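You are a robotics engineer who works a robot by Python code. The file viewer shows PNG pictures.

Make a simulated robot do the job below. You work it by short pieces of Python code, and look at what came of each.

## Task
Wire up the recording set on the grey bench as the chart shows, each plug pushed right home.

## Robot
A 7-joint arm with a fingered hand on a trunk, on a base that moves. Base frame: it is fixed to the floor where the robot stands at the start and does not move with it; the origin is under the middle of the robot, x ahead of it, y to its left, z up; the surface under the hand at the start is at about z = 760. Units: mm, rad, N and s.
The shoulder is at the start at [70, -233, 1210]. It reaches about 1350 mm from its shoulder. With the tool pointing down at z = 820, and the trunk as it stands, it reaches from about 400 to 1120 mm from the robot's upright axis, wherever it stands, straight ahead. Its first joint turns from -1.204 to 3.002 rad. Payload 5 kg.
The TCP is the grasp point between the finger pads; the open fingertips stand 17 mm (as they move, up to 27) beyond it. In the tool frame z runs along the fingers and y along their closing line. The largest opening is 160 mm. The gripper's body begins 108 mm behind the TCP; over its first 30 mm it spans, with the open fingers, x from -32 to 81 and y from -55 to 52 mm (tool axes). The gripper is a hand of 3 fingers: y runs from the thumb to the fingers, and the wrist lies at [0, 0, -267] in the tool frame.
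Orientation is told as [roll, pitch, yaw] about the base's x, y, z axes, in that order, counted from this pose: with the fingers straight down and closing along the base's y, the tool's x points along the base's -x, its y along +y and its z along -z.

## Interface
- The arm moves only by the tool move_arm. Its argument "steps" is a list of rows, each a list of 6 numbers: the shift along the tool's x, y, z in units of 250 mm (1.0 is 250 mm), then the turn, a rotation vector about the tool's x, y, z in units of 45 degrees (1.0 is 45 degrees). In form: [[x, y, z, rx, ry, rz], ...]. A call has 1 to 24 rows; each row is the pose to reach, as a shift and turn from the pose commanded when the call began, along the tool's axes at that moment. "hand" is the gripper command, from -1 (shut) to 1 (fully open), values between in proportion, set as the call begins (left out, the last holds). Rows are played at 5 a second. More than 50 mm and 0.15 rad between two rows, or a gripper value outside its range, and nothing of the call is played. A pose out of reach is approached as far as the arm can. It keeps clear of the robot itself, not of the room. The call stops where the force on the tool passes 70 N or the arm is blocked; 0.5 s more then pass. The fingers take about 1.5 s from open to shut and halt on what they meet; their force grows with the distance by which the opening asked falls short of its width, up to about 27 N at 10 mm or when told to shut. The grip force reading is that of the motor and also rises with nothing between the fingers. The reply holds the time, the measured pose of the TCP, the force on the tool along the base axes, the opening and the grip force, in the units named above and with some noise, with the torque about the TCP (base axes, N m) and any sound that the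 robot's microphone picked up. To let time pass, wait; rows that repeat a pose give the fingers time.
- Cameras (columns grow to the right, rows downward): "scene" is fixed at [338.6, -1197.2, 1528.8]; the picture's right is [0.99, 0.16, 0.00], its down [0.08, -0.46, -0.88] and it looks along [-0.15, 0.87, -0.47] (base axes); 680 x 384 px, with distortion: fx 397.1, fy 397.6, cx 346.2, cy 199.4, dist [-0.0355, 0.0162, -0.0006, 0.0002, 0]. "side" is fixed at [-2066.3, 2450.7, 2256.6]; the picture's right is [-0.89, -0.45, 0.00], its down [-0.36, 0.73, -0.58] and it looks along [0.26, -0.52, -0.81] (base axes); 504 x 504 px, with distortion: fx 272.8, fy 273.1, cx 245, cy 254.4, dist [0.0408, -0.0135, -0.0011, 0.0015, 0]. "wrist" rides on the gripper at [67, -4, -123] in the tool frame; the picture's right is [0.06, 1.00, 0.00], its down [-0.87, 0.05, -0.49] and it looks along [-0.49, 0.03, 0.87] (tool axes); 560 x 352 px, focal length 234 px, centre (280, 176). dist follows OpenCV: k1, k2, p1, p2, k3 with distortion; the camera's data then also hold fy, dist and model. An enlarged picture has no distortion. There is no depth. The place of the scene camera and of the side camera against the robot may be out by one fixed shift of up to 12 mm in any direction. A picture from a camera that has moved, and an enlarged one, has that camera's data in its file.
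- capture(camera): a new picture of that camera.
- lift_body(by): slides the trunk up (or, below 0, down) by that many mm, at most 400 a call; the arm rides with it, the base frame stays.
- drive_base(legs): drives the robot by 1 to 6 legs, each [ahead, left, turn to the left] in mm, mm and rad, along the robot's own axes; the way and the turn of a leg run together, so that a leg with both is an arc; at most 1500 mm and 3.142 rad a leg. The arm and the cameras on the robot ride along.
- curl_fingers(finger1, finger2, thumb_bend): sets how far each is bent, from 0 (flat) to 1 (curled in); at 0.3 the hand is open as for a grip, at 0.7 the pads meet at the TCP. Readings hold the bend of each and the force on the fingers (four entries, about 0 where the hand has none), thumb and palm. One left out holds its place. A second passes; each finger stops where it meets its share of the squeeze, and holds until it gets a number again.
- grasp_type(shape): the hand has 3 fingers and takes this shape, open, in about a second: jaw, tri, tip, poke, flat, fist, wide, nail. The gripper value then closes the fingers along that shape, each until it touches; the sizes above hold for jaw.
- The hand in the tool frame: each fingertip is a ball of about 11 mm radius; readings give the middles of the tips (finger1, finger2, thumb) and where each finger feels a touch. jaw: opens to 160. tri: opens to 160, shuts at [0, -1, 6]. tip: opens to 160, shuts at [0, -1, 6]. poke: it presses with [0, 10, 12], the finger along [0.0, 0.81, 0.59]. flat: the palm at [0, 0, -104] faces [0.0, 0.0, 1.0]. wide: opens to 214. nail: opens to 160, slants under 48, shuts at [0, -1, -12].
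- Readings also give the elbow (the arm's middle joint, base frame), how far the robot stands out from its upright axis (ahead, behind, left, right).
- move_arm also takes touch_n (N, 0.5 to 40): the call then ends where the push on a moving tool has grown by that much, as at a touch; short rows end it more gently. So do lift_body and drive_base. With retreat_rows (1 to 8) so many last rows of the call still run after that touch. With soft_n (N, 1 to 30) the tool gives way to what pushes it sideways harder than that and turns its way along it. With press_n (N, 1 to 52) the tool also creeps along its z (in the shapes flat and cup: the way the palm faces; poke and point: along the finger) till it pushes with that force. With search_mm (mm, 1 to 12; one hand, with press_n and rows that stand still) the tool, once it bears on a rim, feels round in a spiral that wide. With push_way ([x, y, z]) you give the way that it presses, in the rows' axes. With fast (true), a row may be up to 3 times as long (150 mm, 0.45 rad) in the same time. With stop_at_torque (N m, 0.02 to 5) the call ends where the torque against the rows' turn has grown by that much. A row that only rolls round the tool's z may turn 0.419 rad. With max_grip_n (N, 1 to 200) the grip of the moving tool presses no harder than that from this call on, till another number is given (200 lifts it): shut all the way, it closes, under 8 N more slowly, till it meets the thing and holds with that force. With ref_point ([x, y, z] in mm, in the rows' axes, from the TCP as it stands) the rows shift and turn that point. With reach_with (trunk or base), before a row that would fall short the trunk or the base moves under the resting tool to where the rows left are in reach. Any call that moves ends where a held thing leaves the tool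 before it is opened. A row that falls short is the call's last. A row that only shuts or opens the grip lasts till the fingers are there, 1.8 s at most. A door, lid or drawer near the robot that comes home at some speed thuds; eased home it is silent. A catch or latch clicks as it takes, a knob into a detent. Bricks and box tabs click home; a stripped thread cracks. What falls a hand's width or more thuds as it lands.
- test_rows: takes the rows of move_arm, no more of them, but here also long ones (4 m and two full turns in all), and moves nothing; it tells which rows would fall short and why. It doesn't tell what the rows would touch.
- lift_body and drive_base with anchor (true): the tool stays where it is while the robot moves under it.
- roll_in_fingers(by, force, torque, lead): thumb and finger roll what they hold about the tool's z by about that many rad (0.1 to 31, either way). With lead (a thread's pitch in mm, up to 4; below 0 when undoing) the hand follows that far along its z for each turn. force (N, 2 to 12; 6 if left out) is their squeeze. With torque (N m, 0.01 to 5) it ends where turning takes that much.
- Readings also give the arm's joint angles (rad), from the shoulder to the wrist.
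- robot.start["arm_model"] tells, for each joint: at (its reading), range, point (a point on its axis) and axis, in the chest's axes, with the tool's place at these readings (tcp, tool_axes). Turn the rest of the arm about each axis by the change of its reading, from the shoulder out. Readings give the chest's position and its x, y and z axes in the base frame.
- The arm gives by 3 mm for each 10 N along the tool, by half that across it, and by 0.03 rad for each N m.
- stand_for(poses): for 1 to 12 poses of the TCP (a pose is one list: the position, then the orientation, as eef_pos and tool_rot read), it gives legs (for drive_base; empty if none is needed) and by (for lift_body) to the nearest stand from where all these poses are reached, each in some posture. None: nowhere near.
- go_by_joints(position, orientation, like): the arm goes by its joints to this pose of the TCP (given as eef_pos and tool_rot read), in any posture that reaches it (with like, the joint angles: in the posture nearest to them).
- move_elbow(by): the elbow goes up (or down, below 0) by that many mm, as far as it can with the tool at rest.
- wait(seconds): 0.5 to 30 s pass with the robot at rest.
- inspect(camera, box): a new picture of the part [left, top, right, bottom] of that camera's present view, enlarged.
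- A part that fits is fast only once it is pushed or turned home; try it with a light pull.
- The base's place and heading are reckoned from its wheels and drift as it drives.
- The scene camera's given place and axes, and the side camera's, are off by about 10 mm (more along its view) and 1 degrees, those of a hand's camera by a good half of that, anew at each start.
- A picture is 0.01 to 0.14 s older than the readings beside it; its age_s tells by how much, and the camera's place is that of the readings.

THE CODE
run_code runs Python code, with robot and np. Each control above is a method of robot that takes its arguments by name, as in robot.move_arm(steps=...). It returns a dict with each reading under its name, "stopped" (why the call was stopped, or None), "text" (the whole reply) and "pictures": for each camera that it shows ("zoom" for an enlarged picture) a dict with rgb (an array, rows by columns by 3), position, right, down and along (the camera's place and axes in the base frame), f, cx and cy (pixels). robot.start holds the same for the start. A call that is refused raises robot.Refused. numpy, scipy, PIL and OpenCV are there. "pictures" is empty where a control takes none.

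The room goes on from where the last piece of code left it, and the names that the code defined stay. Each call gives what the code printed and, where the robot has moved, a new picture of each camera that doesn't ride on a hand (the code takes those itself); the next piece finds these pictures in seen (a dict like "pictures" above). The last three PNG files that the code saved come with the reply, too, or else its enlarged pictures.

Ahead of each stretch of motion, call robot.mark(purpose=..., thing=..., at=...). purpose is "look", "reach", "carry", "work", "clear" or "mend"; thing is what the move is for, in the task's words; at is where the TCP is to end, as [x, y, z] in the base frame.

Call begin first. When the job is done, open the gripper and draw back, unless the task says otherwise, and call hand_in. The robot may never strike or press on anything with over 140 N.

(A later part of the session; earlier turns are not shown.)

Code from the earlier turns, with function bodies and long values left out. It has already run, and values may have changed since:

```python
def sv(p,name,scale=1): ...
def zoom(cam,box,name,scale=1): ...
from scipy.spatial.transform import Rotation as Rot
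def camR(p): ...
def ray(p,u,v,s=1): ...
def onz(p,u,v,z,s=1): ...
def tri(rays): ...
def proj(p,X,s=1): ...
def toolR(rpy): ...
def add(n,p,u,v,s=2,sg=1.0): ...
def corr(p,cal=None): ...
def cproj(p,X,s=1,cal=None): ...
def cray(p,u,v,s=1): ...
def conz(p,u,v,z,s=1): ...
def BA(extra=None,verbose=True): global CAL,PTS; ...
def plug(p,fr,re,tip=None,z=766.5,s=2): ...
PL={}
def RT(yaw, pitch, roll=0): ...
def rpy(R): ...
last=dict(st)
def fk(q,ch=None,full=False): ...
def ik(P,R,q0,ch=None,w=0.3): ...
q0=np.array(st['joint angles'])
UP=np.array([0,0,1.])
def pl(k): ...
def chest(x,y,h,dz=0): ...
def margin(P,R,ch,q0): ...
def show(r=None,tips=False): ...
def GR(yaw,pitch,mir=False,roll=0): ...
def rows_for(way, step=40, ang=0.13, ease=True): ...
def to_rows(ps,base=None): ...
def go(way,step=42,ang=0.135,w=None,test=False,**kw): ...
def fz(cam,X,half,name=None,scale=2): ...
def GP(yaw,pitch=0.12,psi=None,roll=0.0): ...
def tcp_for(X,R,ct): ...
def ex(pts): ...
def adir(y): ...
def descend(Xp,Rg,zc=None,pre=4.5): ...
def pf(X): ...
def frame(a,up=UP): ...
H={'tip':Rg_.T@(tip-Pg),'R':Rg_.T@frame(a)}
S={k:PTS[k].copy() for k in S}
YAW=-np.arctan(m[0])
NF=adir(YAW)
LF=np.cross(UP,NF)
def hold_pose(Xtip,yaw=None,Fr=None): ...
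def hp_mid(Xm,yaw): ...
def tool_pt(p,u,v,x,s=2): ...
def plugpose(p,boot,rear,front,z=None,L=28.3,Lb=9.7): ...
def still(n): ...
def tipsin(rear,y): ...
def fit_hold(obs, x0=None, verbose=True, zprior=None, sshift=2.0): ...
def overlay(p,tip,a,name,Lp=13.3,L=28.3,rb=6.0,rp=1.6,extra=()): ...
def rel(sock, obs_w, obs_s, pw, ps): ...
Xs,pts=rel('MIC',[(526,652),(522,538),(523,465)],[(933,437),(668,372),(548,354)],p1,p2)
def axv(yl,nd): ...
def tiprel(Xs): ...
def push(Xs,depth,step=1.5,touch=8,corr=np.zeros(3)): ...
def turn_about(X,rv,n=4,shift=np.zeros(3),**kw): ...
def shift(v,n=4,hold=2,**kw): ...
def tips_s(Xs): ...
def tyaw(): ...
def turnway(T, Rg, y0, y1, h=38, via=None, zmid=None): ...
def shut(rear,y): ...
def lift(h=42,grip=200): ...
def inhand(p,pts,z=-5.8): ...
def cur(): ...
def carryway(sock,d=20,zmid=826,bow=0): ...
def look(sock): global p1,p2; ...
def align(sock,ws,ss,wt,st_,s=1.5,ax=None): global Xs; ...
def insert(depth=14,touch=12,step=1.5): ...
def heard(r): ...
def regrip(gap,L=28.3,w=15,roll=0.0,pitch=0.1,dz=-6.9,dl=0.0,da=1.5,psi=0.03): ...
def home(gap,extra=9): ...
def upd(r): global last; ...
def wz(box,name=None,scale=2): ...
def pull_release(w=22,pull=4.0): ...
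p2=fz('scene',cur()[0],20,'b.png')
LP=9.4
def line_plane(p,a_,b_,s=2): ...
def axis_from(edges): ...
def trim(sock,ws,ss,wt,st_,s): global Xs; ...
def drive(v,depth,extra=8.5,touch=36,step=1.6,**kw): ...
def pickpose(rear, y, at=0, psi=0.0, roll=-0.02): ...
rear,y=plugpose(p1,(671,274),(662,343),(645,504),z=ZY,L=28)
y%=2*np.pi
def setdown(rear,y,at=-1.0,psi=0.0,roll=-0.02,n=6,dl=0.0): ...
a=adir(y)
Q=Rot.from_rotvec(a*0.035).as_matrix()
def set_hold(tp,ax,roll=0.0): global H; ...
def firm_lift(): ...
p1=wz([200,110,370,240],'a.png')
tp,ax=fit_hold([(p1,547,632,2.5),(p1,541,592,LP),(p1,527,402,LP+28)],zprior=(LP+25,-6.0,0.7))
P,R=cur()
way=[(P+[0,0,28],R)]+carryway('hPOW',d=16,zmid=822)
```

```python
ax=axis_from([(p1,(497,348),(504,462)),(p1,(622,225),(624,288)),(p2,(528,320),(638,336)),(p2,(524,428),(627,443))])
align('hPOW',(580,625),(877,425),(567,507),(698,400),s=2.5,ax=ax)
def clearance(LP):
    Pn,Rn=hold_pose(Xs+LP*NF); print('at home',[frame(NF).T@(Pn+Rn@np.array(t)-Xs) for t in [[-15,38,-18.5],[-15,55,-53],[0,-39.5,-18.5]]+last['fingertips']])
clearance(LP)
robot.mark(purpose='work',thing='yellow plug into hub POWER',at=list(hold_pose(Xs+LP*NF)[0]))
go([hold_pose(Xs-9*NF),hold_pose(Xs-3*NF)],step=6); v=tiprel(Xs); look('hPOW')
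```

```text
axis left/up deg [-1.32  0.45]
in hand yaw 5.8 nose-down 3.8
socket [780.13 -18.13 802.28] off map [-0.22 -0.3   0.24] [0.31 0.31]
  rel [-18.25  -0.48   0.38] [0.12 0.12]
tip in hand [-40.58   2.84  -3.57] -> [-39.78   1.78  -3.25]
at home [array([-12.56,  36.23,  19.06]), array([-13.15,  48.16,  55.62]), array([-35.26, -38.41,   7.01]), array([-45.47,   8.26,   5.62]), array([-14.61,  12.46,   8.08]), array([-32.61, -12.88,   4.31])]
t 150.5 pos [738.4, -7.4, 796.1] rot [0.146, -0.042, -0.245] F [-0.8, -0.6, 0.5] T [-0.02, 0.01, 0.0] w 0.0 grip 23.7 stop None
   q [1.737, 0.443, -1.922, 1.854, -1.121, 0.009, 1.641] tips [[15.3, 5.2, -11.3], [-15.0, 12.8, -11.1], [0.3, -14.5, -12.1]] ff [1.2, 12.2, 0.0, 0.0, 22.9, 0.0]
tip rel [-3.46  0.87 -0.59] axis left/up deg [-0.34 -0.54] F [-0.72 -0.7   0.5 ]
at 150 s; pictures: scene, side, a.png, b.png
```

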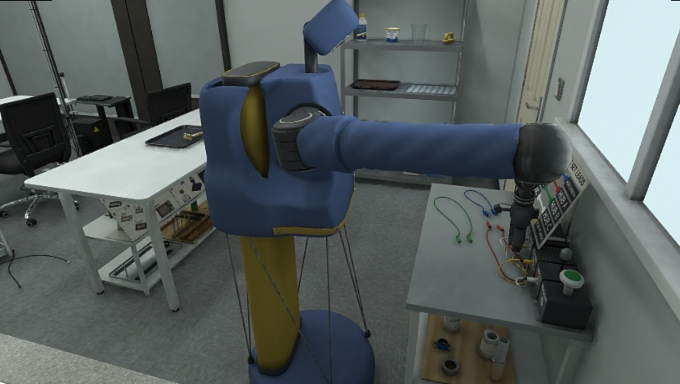

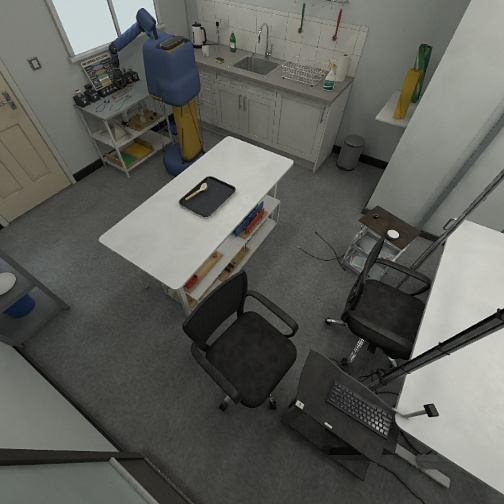

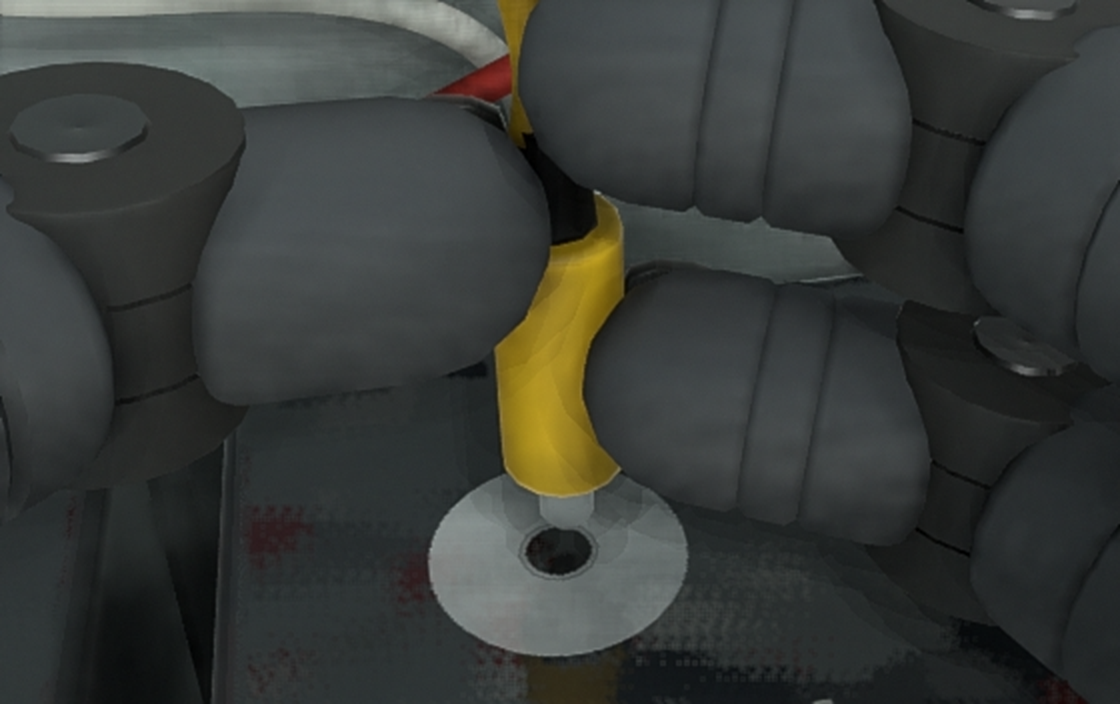

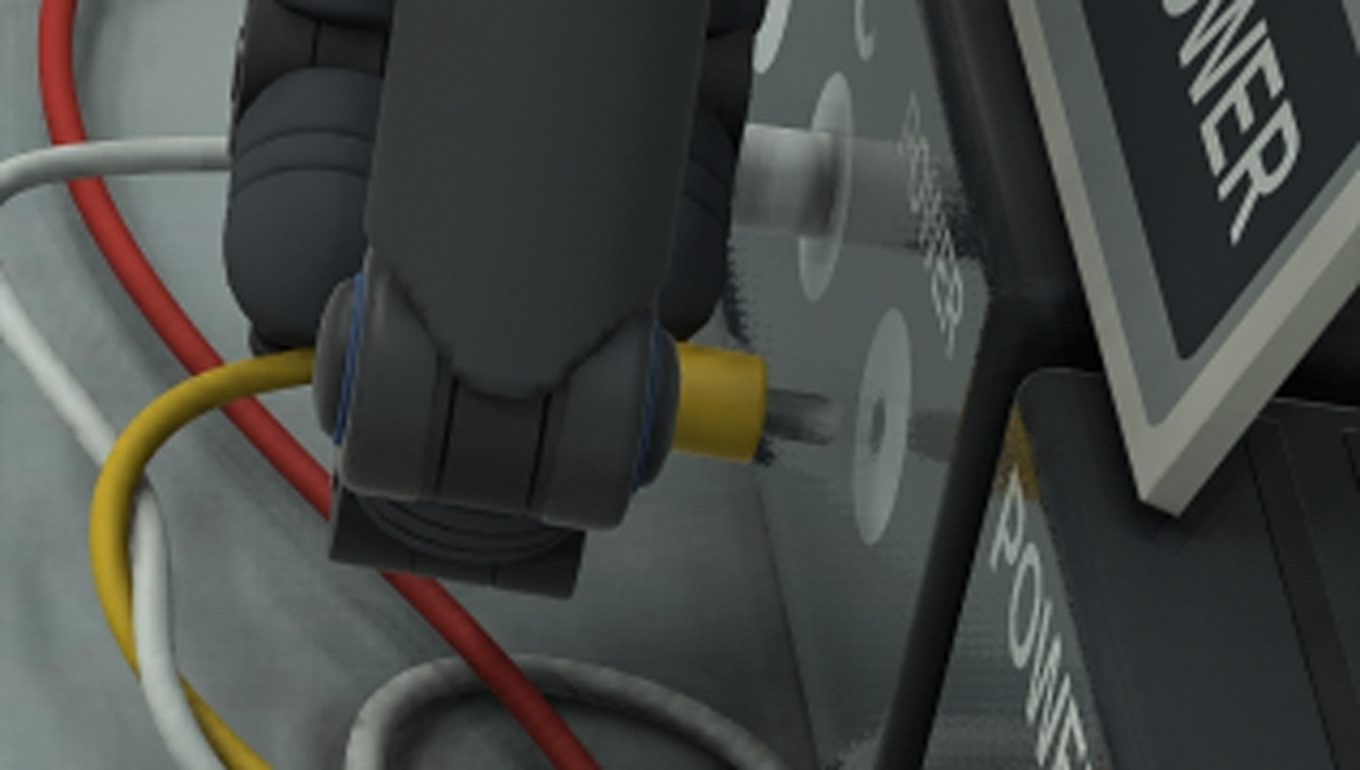

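```python
v=trim('hPOW',(559,551),(877,425),(567,507),(815,419),2.5); print(v)
r=drive(v,LP,extra=7.5,hand=-1,max_grip_n=200); look('hPOW')
```

```text
socket [780.01 -18.24 802.18] off map [-0.33 -0.41  0.14] [0.14 0.14]
  rel [-5.78  1.01 -0.64] [0.36 0.36]
[-3.28  1.01 -0.64]
t 153.6 pos [751.1, -10.7, 796.6] rot [0.145, -0.042, -0.242] F [-23.1, 2.0, -0.5] T [-0.04, -0.14, -0.03] w 0.0 grip 26.9 stop None
   q [1.733, 0.44, -1.92, 1.817, -1.124, 0.023, 1.607] tips [[15.5, 3.7, -10.9], [-14.6, 10.6, -9.9], [0.3, -14.5, -12.1]] ff [2.3, 16.4, 0.0, 0.0, 35.1, 0.0]
tip rel [10.11  0.14 -0.41] axis left/up deg [-0.15 -0.5 ] F [-23.17  -0.98  -0.5 ]
tips [array([-44.99,   7.2 ,   5.36]), array([-14.32,  10.76,   6.66]), array([-31.87, -12.58,   4.59])] touch [array([-37.19,   2.4 ,   1.21]), array([-10.66,   3.89,  -0.46]), array([-27.24,  -5.39,  -0.  ])] F [-23.17  -0.98  -0.5 ]
['heard: snap']
at 154 s; pictures: scene, side, a.png, b.png
```

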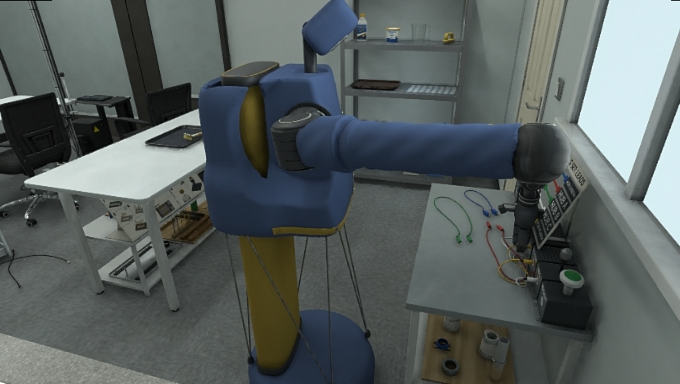

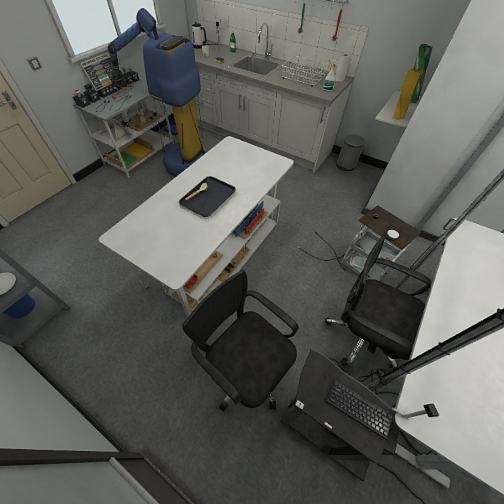

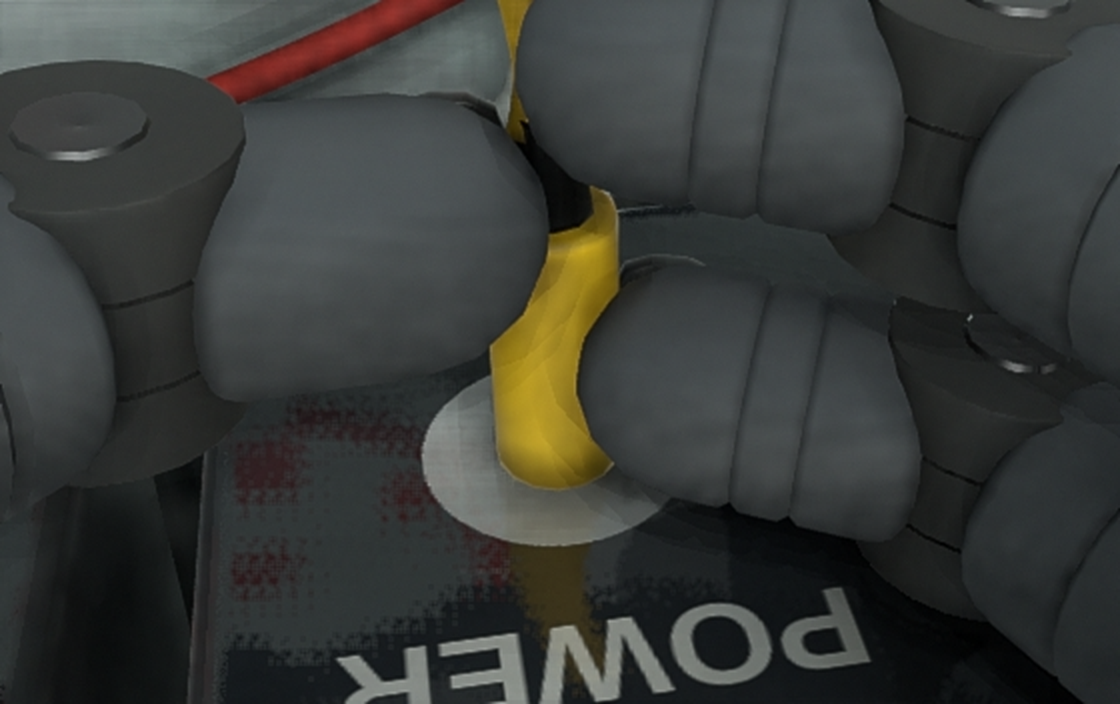

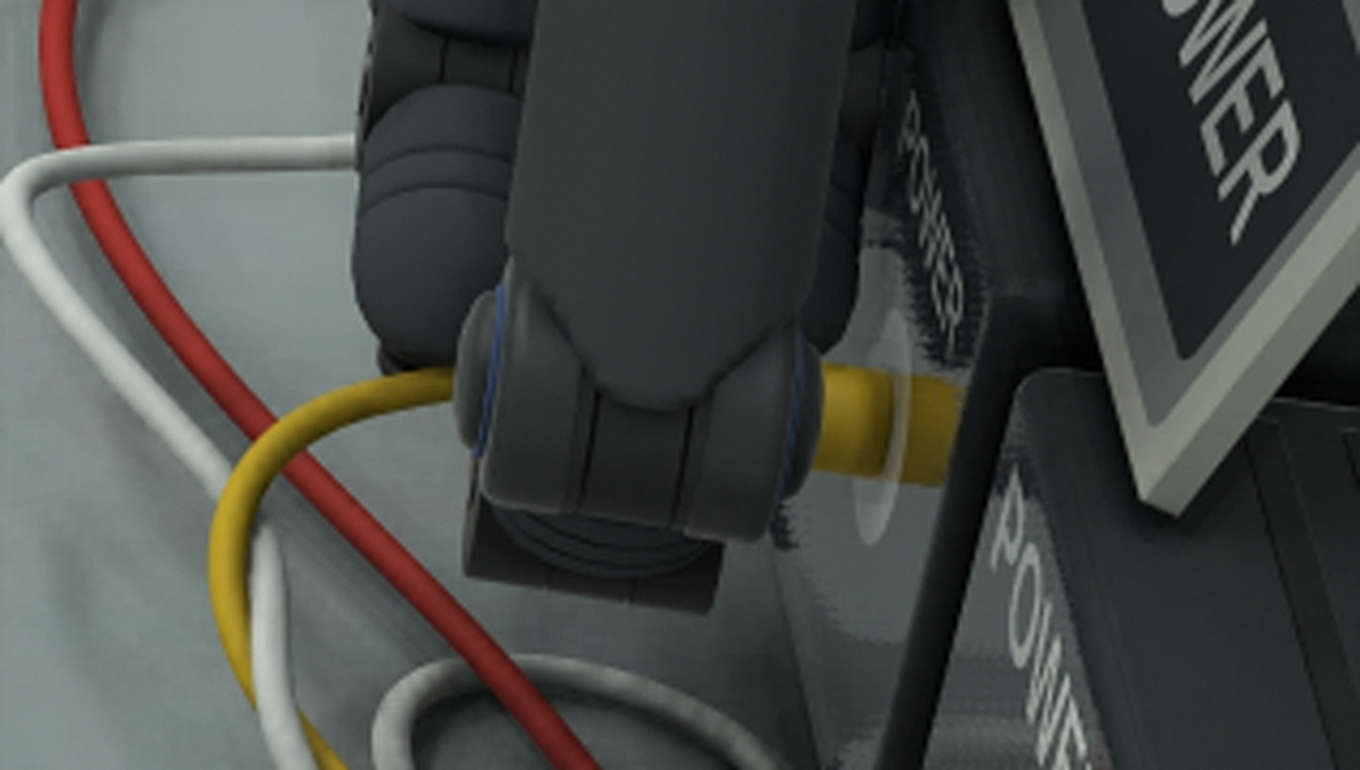

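```python
def pull_release(w=15,pull=4.0):
    F=-(np.array(last['wrist_force'])@NF); d=0.305*F+0.45*pull
    r=shift(-d*NF,n=3,hold=1); tips_s(Xs)
    P,R=cur()
    robot.mark(purpose='clear',thing='plug in its socket',at=list(P-25*NF+[0,0,50]))
    upd(robot.move_arm(steps=to_rows([(P,R),(P-0.5*NF,R),(P-1.5*NF+[0,0,1.5],R)]),hand=w/80-1)); show()
pull_release()
P,R=cur()
go([(P-6*NF+[0,0,22],R),(P-60*NF+[0,0,85],GP(-0.3,0,psi=0))],step=25,w=22)
q1=fz('scene',[700,200,765],32,'a.png'); q2=fz('scene',S['hPOW']-20*NF,24,'b.png'); p1=wz(None,'c.png')
```

```text
t 154.9 pos [751.4, -10.6, 797.7] rot [0.148, -0.044, -0.242] F [3.5, -1.9, -1.2] T [0.0, 0.05, -0.01] w 0.0 grip 27.0 stop None
   q [1.733, 0.442, -1.916, 1.827, -1.127, 0.017, 1.618] tips [[15.5, 3.7, -10.9], [-14.6, 10.6, -9.9], [0.4, -14.0, -12.0]] ff [0.8, 11.7, 0.1, 0.0, 25.7, 0.0]
[]
tips [array([-45.5 ,   7.28,   6.19]), array([-14.84,  10.81,   7.54]), array([-32.45, -11.99,   5.36])] touch [array([-38.37,   2.62,   1.61]), array([-12.71,   5.5 ,   0.64]), array([-26.49,  -5.2 ,  -0.2 ])] F [ 3.72 -1.43 -1.2 ]
t 156.5 pos [748.7, -10.5, 799.9] rot [0.148, -0.044, -0.242] F [-0.2, -1.1, 0.1] T [0.01, 0.01, 0.04] w 16.2 grip 0.0 stop None
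   q [1.735, 0.443, -1.913, 1.833, -1.129, 0.017, 1.621] tips [[15.3, 18.6, -12.2], [-14.5, 18.4, -12.1], [0.2, -18.4, -12.8]] ff [0.1, 0.0, 0.0, 0.0, 0.0, 0.0]
t 158.0 pos [687.6, -2.6, 883.8] rot [0.003, -0.004, -0.299] F [0.5, 0.3, 0.5] T [0.03, 0.02, 0.05] w 21.0 grip 0.1 stop None
   q [1.904, 0.36, -1.932, 1.918, -1.244, 0.204, 1.834] tips [[14.6, 20.7, -11.2], [-14.7, 21.9, -12.2], [0.7, -22.4, -12.6]] ff [0.1, 0.1, 0.0, 0.0, 0.0, 0.1]
at 158 s; pictures: scene, side, a.png, b.png, c.png
```

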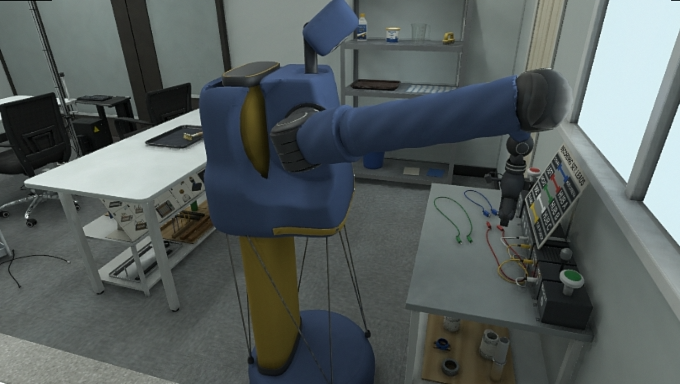

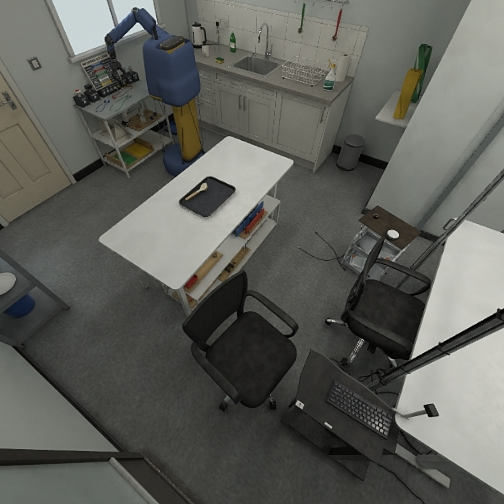

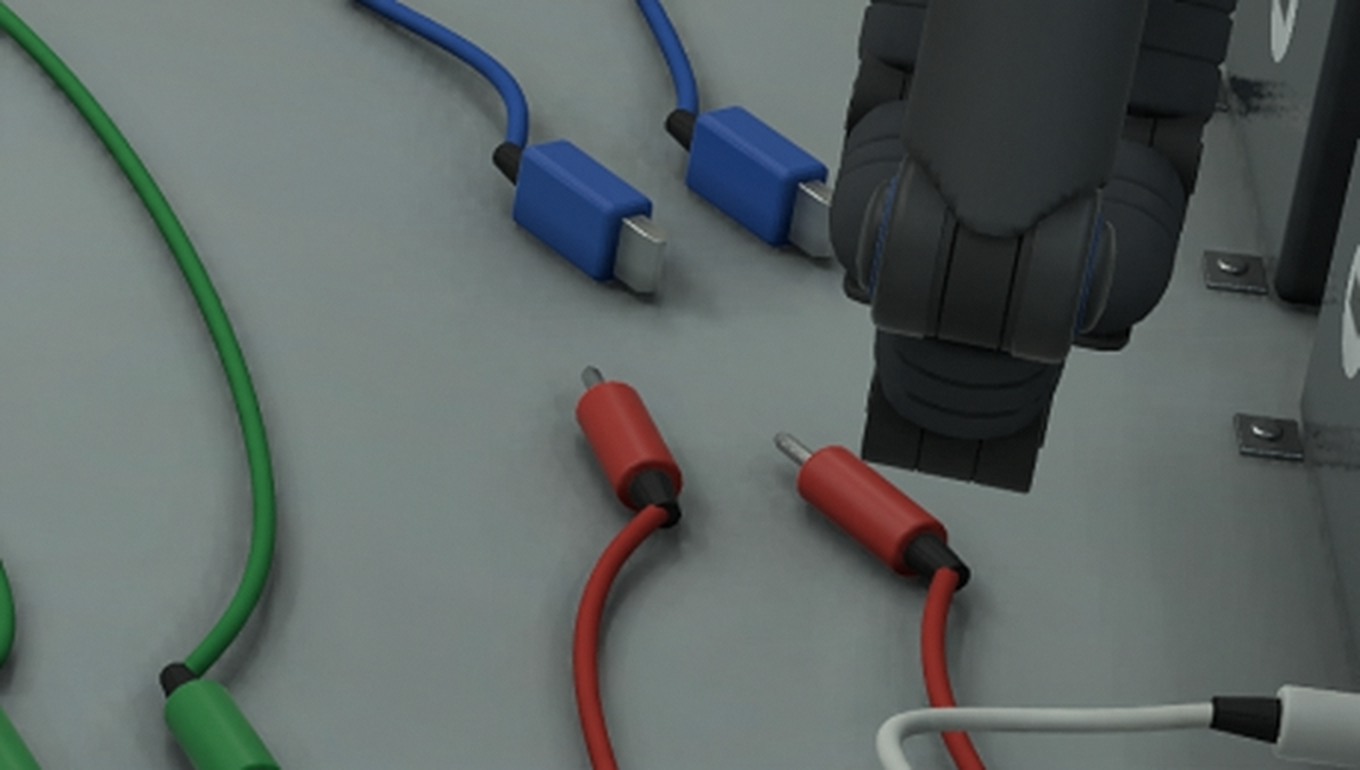

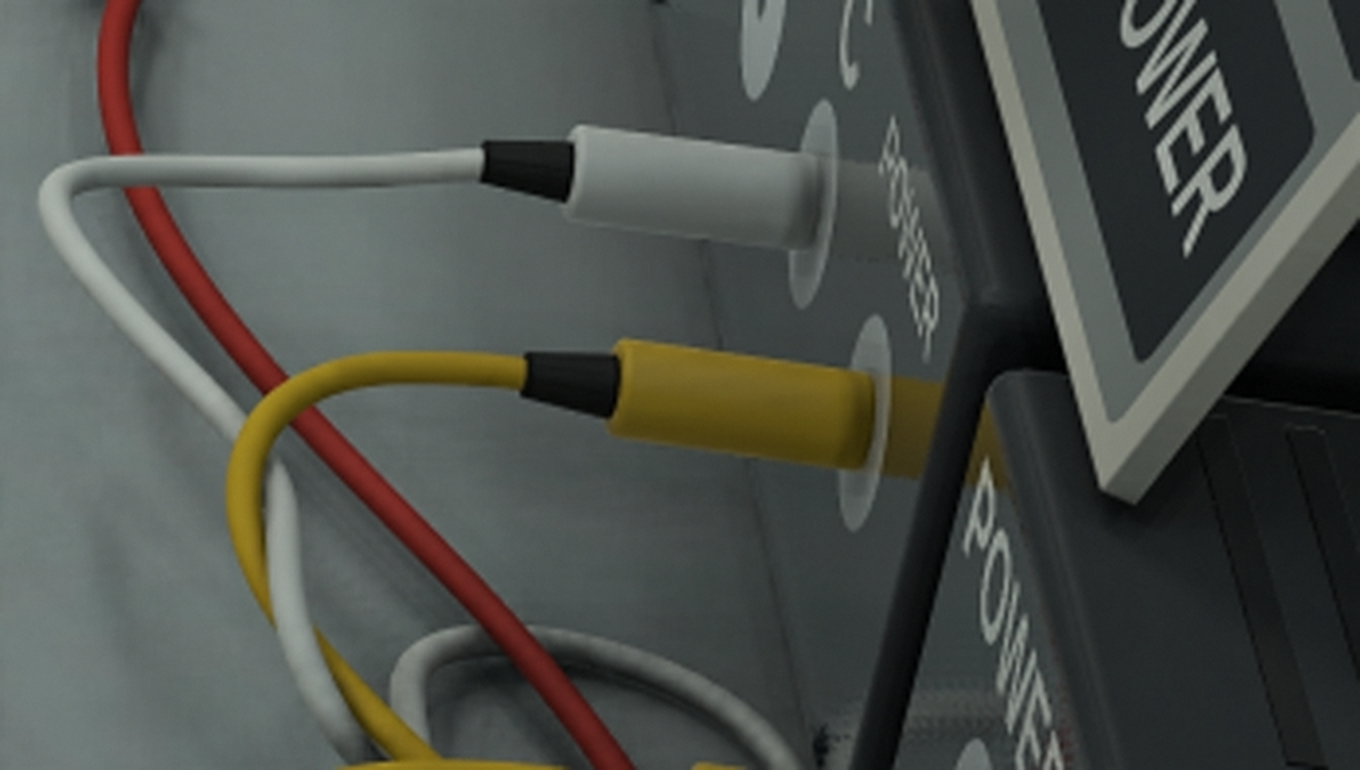

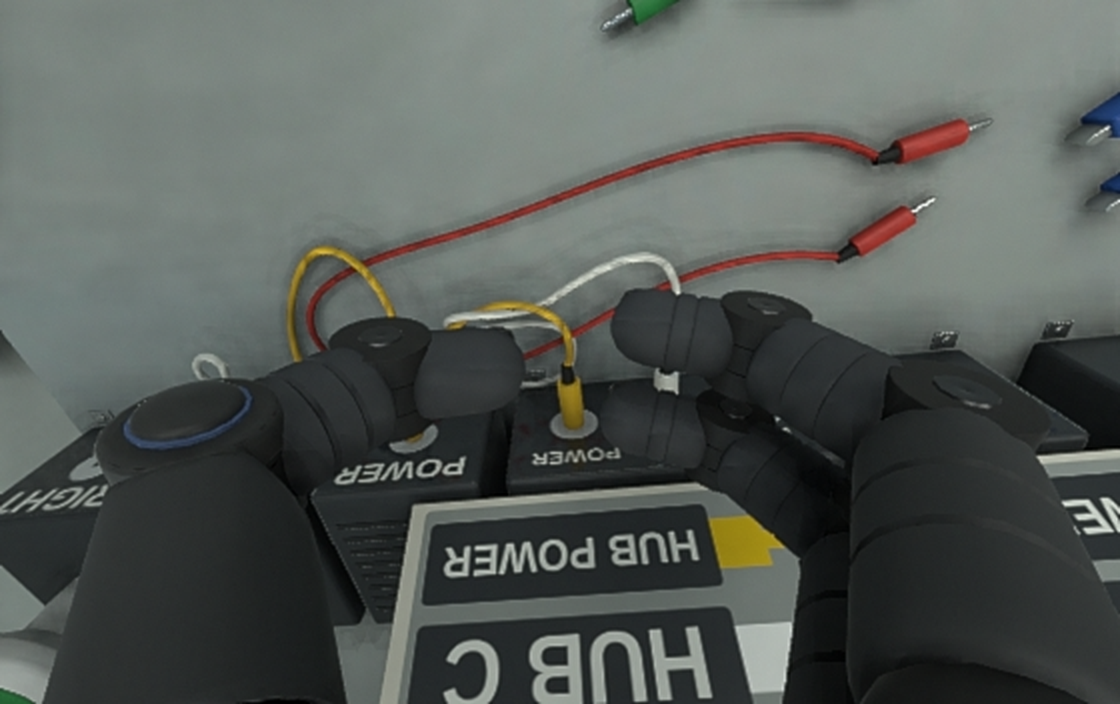

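```python
pr=wz([400,40,520,140],'a.png')
def fc(X): d=np.array(X)-S['A']; return np.array([d@NF,d@LF,d[2]])
r2r,r2y=plugpose(q1,(957,575),(921,549),(823,470)); r1r,r1y=plugpose(q1,(666,512),(651,484),(606,408))
for nm,(rr,yy) in dict(r1=(r1r,r1y),r2=(r2r,r2y)).items():
    T,Rg=pickpose(rr,yy,at=-1.5); print(nm,'thumb mid knuckle',fc(T+Rg@np.array([0,-66,-56])),'palm',fc(T+Rg@np.array([0,-55,-110])))
d=r1r-r2r; print('r1 rear from r2',d@adir(r2y),d@np.cross(UP,adir(r2y)),'front',(d+28*adir(r1y))@adir(r2y),(d+28*adir(r1y))@np.cross(UP,adir(r2y)))
poses={k:(PL[k][0]*[1,1,0]+[0,0,760],GP(PL[k][1],0,psi=0)) for k in('g1','g2','b1','b2')}
poses.update({'r1':pickpose(r1r,r1y),'r2':pickpose(r2r,r2y)})
poses.update({k:(S[k]-32*NF,GP(YAW-0.12,0.06,psi=0)) for k in S})
keys=['LEFT','CAM','RIGHT','b2','g1','g2','r2']; print(keys)
qn=np.array(last['joint angles'])
for b in [(0,0,0,0),(-50,150,0,0),(-100,150,0,0),(-100,200,0,0),(-150,200,0,0),(-150,250,0,0),(-100,250,0,0),(-100,300,0,0),(-150,300,0,0),(-200,250,0,0),(-150,300,-0.13,0)]:
    ch=chest(*b); out=[]
    for k in keys:
        yy=rpy(poses[k][1])[2]; qq=q0.copy(); qq[6]=q0[6]-yy+b[2]
        mg,q,e=margin(*poses[k],ch,qq); out.append(mg if e<5 else -9)
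    print(b,np.array(out))
```

```text
rear [730.78 146.07 765.3 ] yaw 115.8 boot 9.4 body 28.6
rear [686.86 161.74 765.3 ] yaw 96.9 boot 9.8 body 27.1
r1 thumb mid knuckle [-52.6   30.71  13.74] palm [-64.3   27.74  67.51]
r2 thumb mid knuckle [-15.07  40.35  13.74] palm [-25.18  33.74  67.51]
r1 rear from r2 33.19645454714354 32.749319030223 front 59.692811027484574 23.697076586127167
['LEFT', 'CAM', 'RIGHT', 'b2', 'g1', 'g2', 'r2']
(0, 0, 0, 0) [-0.19  0.15  0.34  0.23 -0.1  -0.02  0.44]
(-50, 150, 0, 0) [0.12 0.37 0.31 0.4  0.14 0.19 0.42]
(-100, 150, 0, 0) [0.04 0.33 0.32 0.4  0.22 0.27 0.42]
(-100, 200, 0, 0) [0.16 0.39 0.31 0.41 0.29 0.33 0.41]
(-150, 200, 0, 0) [0.05 0.35 0.32 0.39 0.36 0.38 0.4 ]
(-150, 250, 0, 0) [0.17 0.37 0.31 0.4  0.37 0.38 0.4 ]
(-100, 250, 0, 0) [0.25 0.39 0.3  0.41 0.36 0.37 0.4 ]
(-100, 300, 0, 0) [0.34 0.39 0.29 0.41 0.35 0.36 0.4 ]
(-150, 300, 0, 0) [0.27 0.38 0.3  0.4  0.36 0.37 0.39]
(-200, 250, 0, 0) [0.03 0.34 0.32 0.38 0.37 0.38 0.39]
(-150, 300, -0.13, 0) [0.07 0.34 0.33 0.39 0.39 0.39 0.4 ]
at 158 s; pictures: a.png
```

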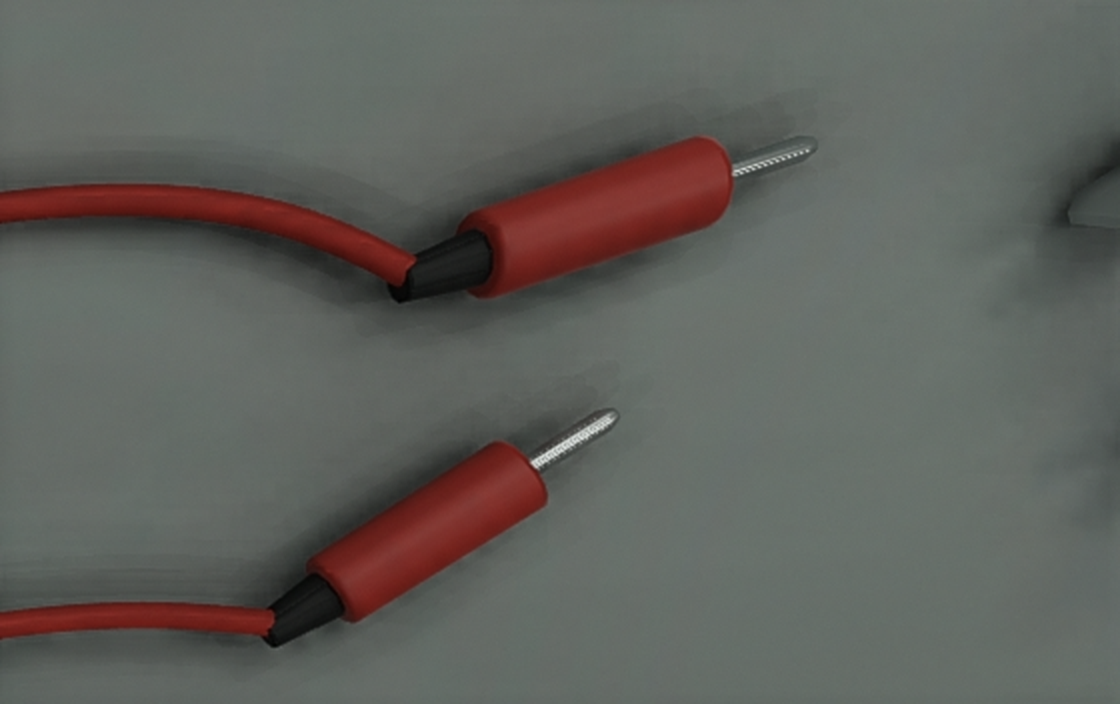

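```python
rear,y=plugpose(pr,(272,628),(334,592),(523,471)); plugpose(pr,(400,282),(484,255),(712,177))
T,Rg=pickpose(rear,y,at=-1.5,roll=-0.045); print(fc(T+Rg@np.array([0,-66,-56])))
way=[(T+[-45,-70,100],GP(0.75,0,psi=0)),(T+[-22,-12,72],GP(1.7,0,psi=0,roll=-0.04)),(T+[-6,0,38],Rg)]
go(way,test=True)
# nearest pass of the hand's outer points to the boxes and chart
def worst(way,pts=([0,-66,-56],[-15,64,-55],[15,64,-55],[75,0,-123],[-50,0,-140],[0,-48,-19],[-15,47,-19])):
    w=[]
    for P_,R_ in rows_for(way,step=8,ang=0.04):
        for t in pts:
            X=P_+R_@np.array(t,float); f=fc(X); lim=0 if X[2]<860 else 5+(X[2]-860)*0.45
            w.append((lim-f[0],t,X))
    m=min(w,key=lambda e:e[0]); print('least gap (centre) %.1f'%m[0],m[1],m[2])
worst(way)
robot.mark(purpose='reach',thing='red lead plug',at=list(T))
go(way)
p1=wz([160,90,400,230],'a.png')
```

```text
rear [729.39 146.23 765.3 ] yaw 115.0 boot 9.5 body 28.1
rear [685.49 162.5  765.3 ] yaw 95.9 boot 10.8 body 28.6
[-17.11  38.97  15.91]
18 every row is in reach
fingertips at the last pose, as now bent (base frame): [[710.0, 122.0, 809.0], [696.0, 149.0, 809.0], [743.0, 154.0, 812.0]]
least gap (centre) 23.1 [0, -66, -56] [781.26 171.61 855.81]
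t 162.1 pos [723.3, 144.8, 798.5] rot [-0.044, 0.005, 2.005] F [-0.2, -0.2, 0.8] T [0.01, 0.05, 0.03] w 21.0 grip 0.0 stop None
   q [1.937, 0.01, -2.187, 1.693, -0.916, 0.248, -0.337] tips [[14.6, 20.7, -11.2], [-14.7, 21.9, -12.2], [0.7, -22.4, -12.6]] ff [0.1, 0.0, 0.0, 0.0, 0.1, 0.0]
at 162 s; pictures: scene, side, a.png
```

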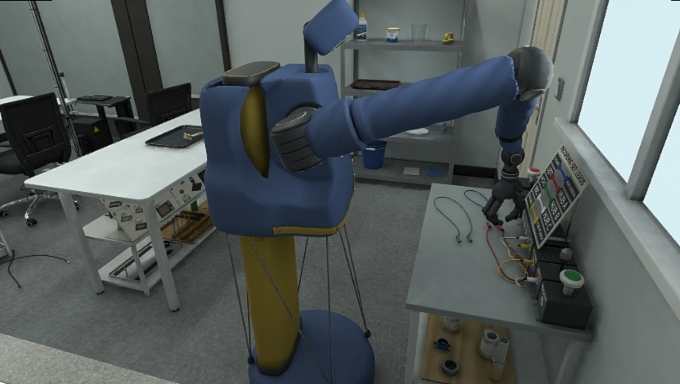

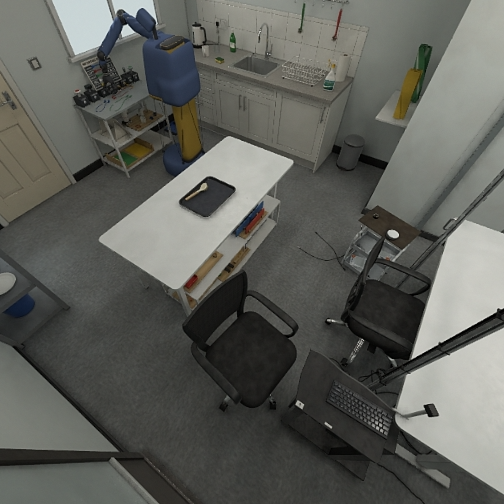

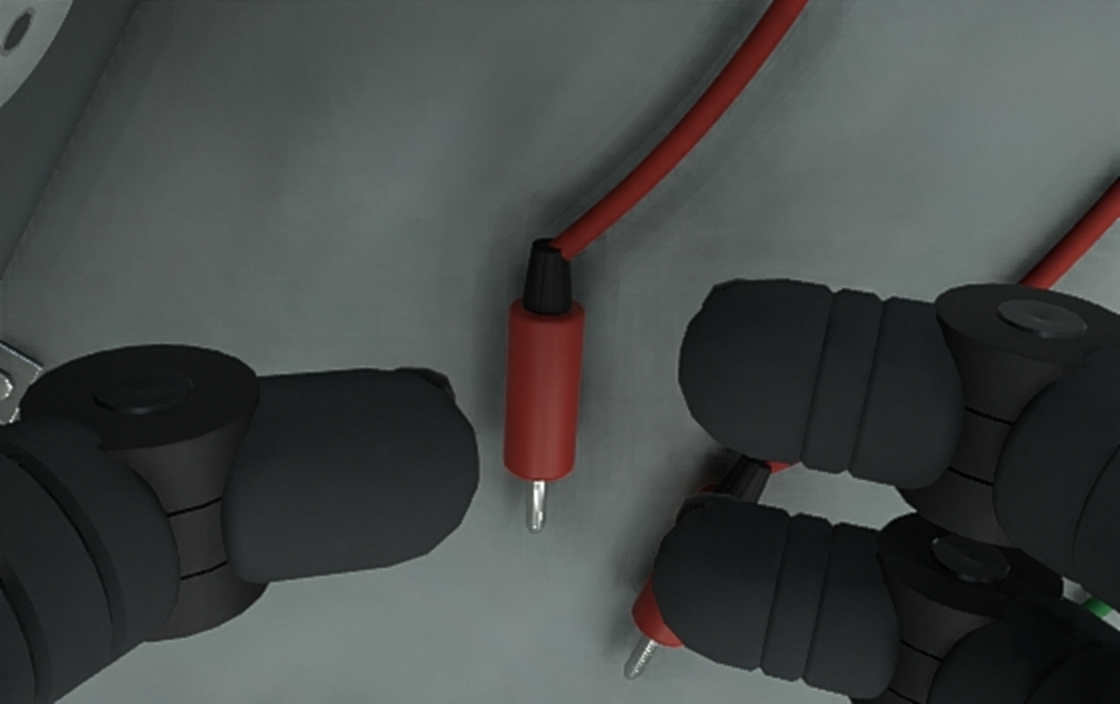

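```python
import inspect as I
rear,y=plugpose(p1,(549,248),(547,312),(540,465))
print(rear,np.degrees(y))
```

```text
rear [728.25 145.98 765.3 ] yaw 116.0 boot 10.4 body 27.6
[728.25 145.98 765.3 ] 116.00540056778907
at 162 s; pictures: none, as the robot has not moved
```

```python
LP=13.3
T,Rg=pickpose(rear,y,-1.5,0,-0.045); print(T); worst([(T+[0,0,12],Rg),(T,Rg)])
robot.mark(purpose='reach',thing='red plug',at=list(T))
setdown(rear,y,at=-1.5,roll=-0.045)
p1=wz([200,110,370,240],'a.png'); p0=wz(None,'b.png')
```

```text
[728.69 144.53 758.9 ]
least gap (centre) 18.8 [0, -66, -56] [785.69 172.33 825.75]
t 163.3 pos [728.6, 146.5, 761.9] rot [-0.045, -0.003, 2.024] F [-0.2, 0.7, 0.0] T [-0.01, 0.02, -0.02] w 21.0 grip 0.2 stop None
   q [1.888, 0.003, -2.21, 1.662, -0.89, 0.216, -0.377] tips [[14.6, 20.7, -11.2], [-14.7, 21.9, -12.2], [0.7, -22.4, -12.6]] ff [0.0, 0.0, 0.0, 0.0, 0.1, 0.2]
t 164.7 pos [730.3, 145.3, 759.1] rot [-0.044, -0.005, 2.023] F [0.8, -0.6, 4.7] T [-0.05, 0.08, -0.01] w 22.1 grip 0.1 stop None
   q [1.885, 0.003, -2.211, 1.658, -0.89, 0.216, -0.38] tips [[14.6, 20.7, -11.2], [-14.5, 21.0, -12.6], [0.7, -22.4, -12.6]] ff [2.2, 1.6, 0.1, 0.0, 0.0, 0.0]
tips (along,left,height) [array([-15.02,  19.89,  10.16]), array([14.07, 20.23, 11.69]), array([ -1.17, -23.11,  13.5 ])] touch [array([-15.38,  20.2 ,   1.13]), array([15.91, 22.97,  3.37]), None]
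at 165 s; pictures: scene, side, a.png, b.png
```

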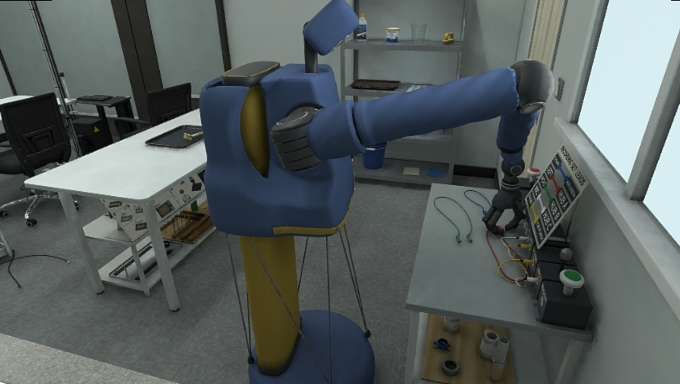

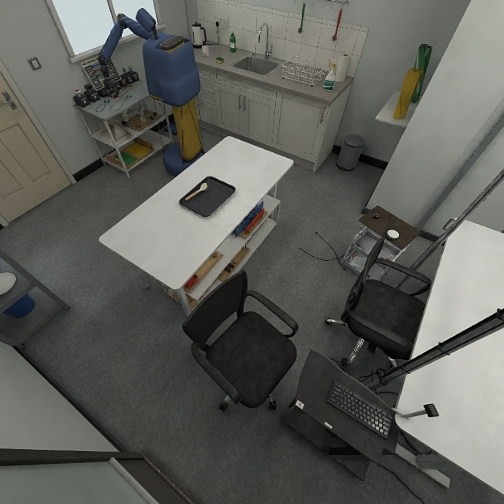

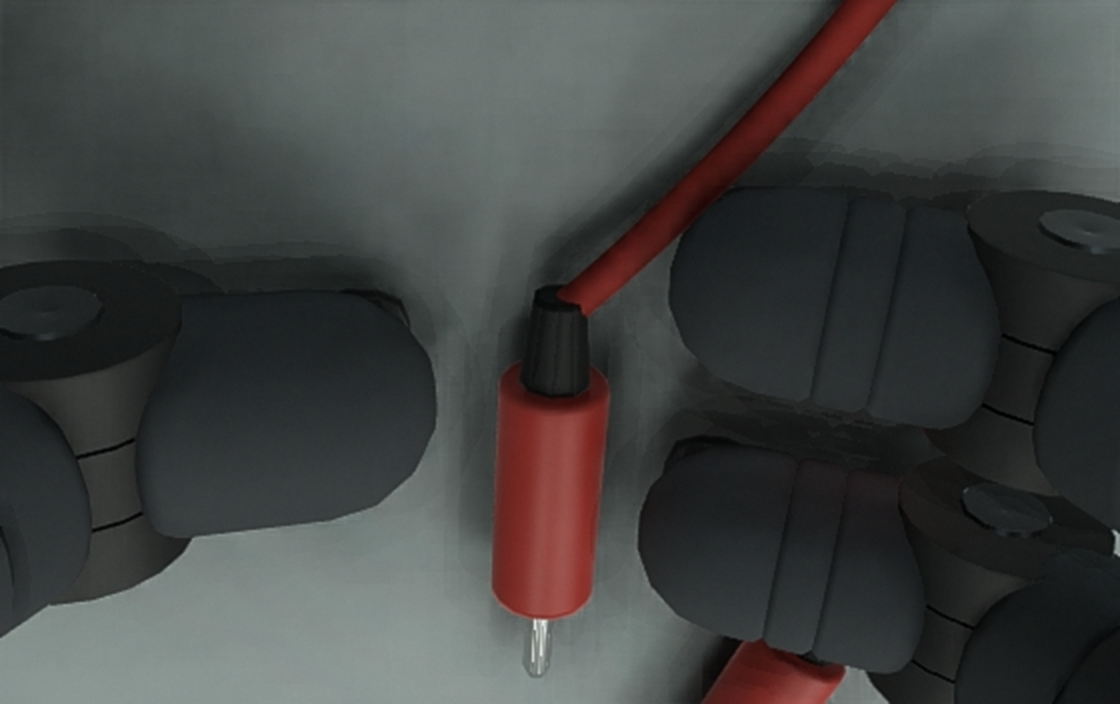

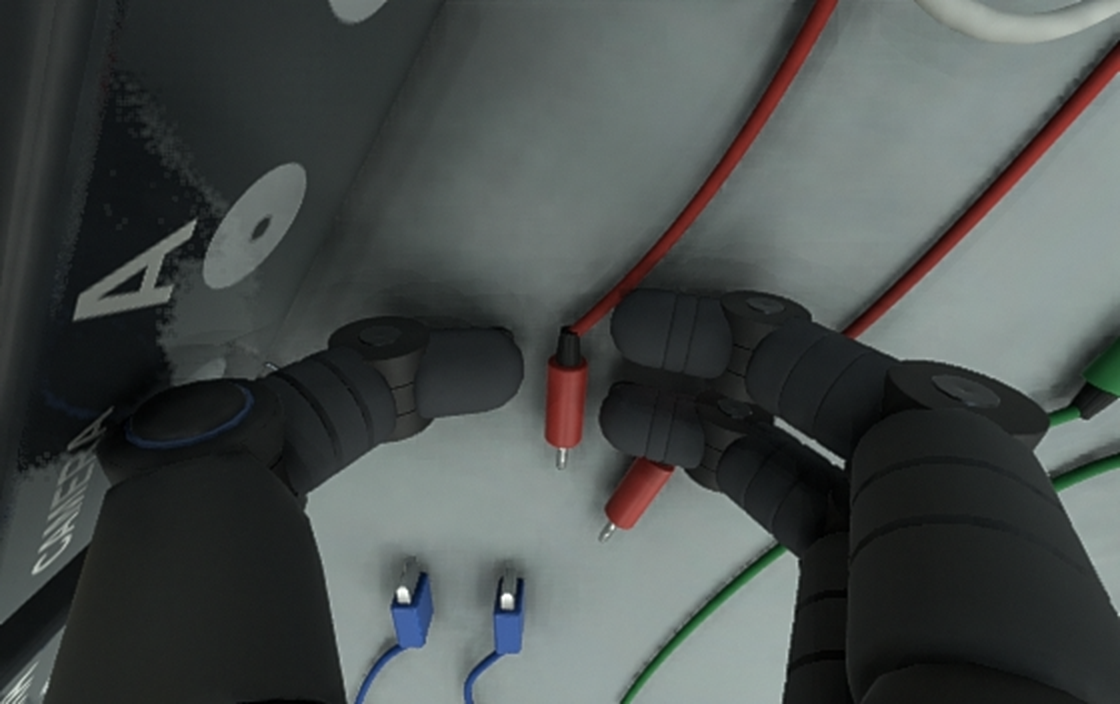

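```python
shut(rear,y)
p1=wz([200,110,370,240],'a.png')
robot.mark(purpose='carry',thing='red plug to hub A',at=list(S['A']-50*NF))
firm_lift()
p1=wz([200,110,370,240],'b.png')
```

```text
t 166.7 pos [730.2, 145.5, 758.7] rot [-0.045, -0.005, 2.025] F [1.1, -0.8, 2.7] T [0.02, 0.08, 0.01] w 4.9 grip 5.3 stop None
   q [1.883, 0.003, -2.21, 1.66, -0.89, 0.215, -0.379] tips [[14.7, 6.4, -11.6], [-14.0, 15.0, -12.4], [0.1, -16.3, -13.1]] ff [0.8, 3.5, 0.0, 0.1, 4.5, 0.1]
tips (along,left,height) [array([-14.88,   5.66,  10.74]), array([13.82, 14.3 , 11.31]), array([ -0.28, -16.94,  13.33])] touch [array([-14.83,   5.04,   1.26]), array([16.55,  8.35,  5.89]), array([  0.93, -10.09,   9.93])]
t 168.2 pos [728.4, 145.0, 769.9] rot [-0.045, -0.005, 2.023] F [-1.0, 0.3, -1.8] T [-0.01, 0.0, -0.02] w 0.4 grip 23.9 stop None
   q [1.897, 0.009, -2.201, 1.67, -0.899, 0.222, -0.375] tips [[15.0, 4.7, -10.7], [-14.9, 13.2, -10.6], [0.3, -14.2, -13.7]] ff [0.3, 11.3, 0.1, 0.0, 18.7, 0.0]
[None, [-16.8, 5.6, -7.1], [-2.4, -7.2, -7.1]]
at 168 s; pictures: scene, side, a.png, b.png
```

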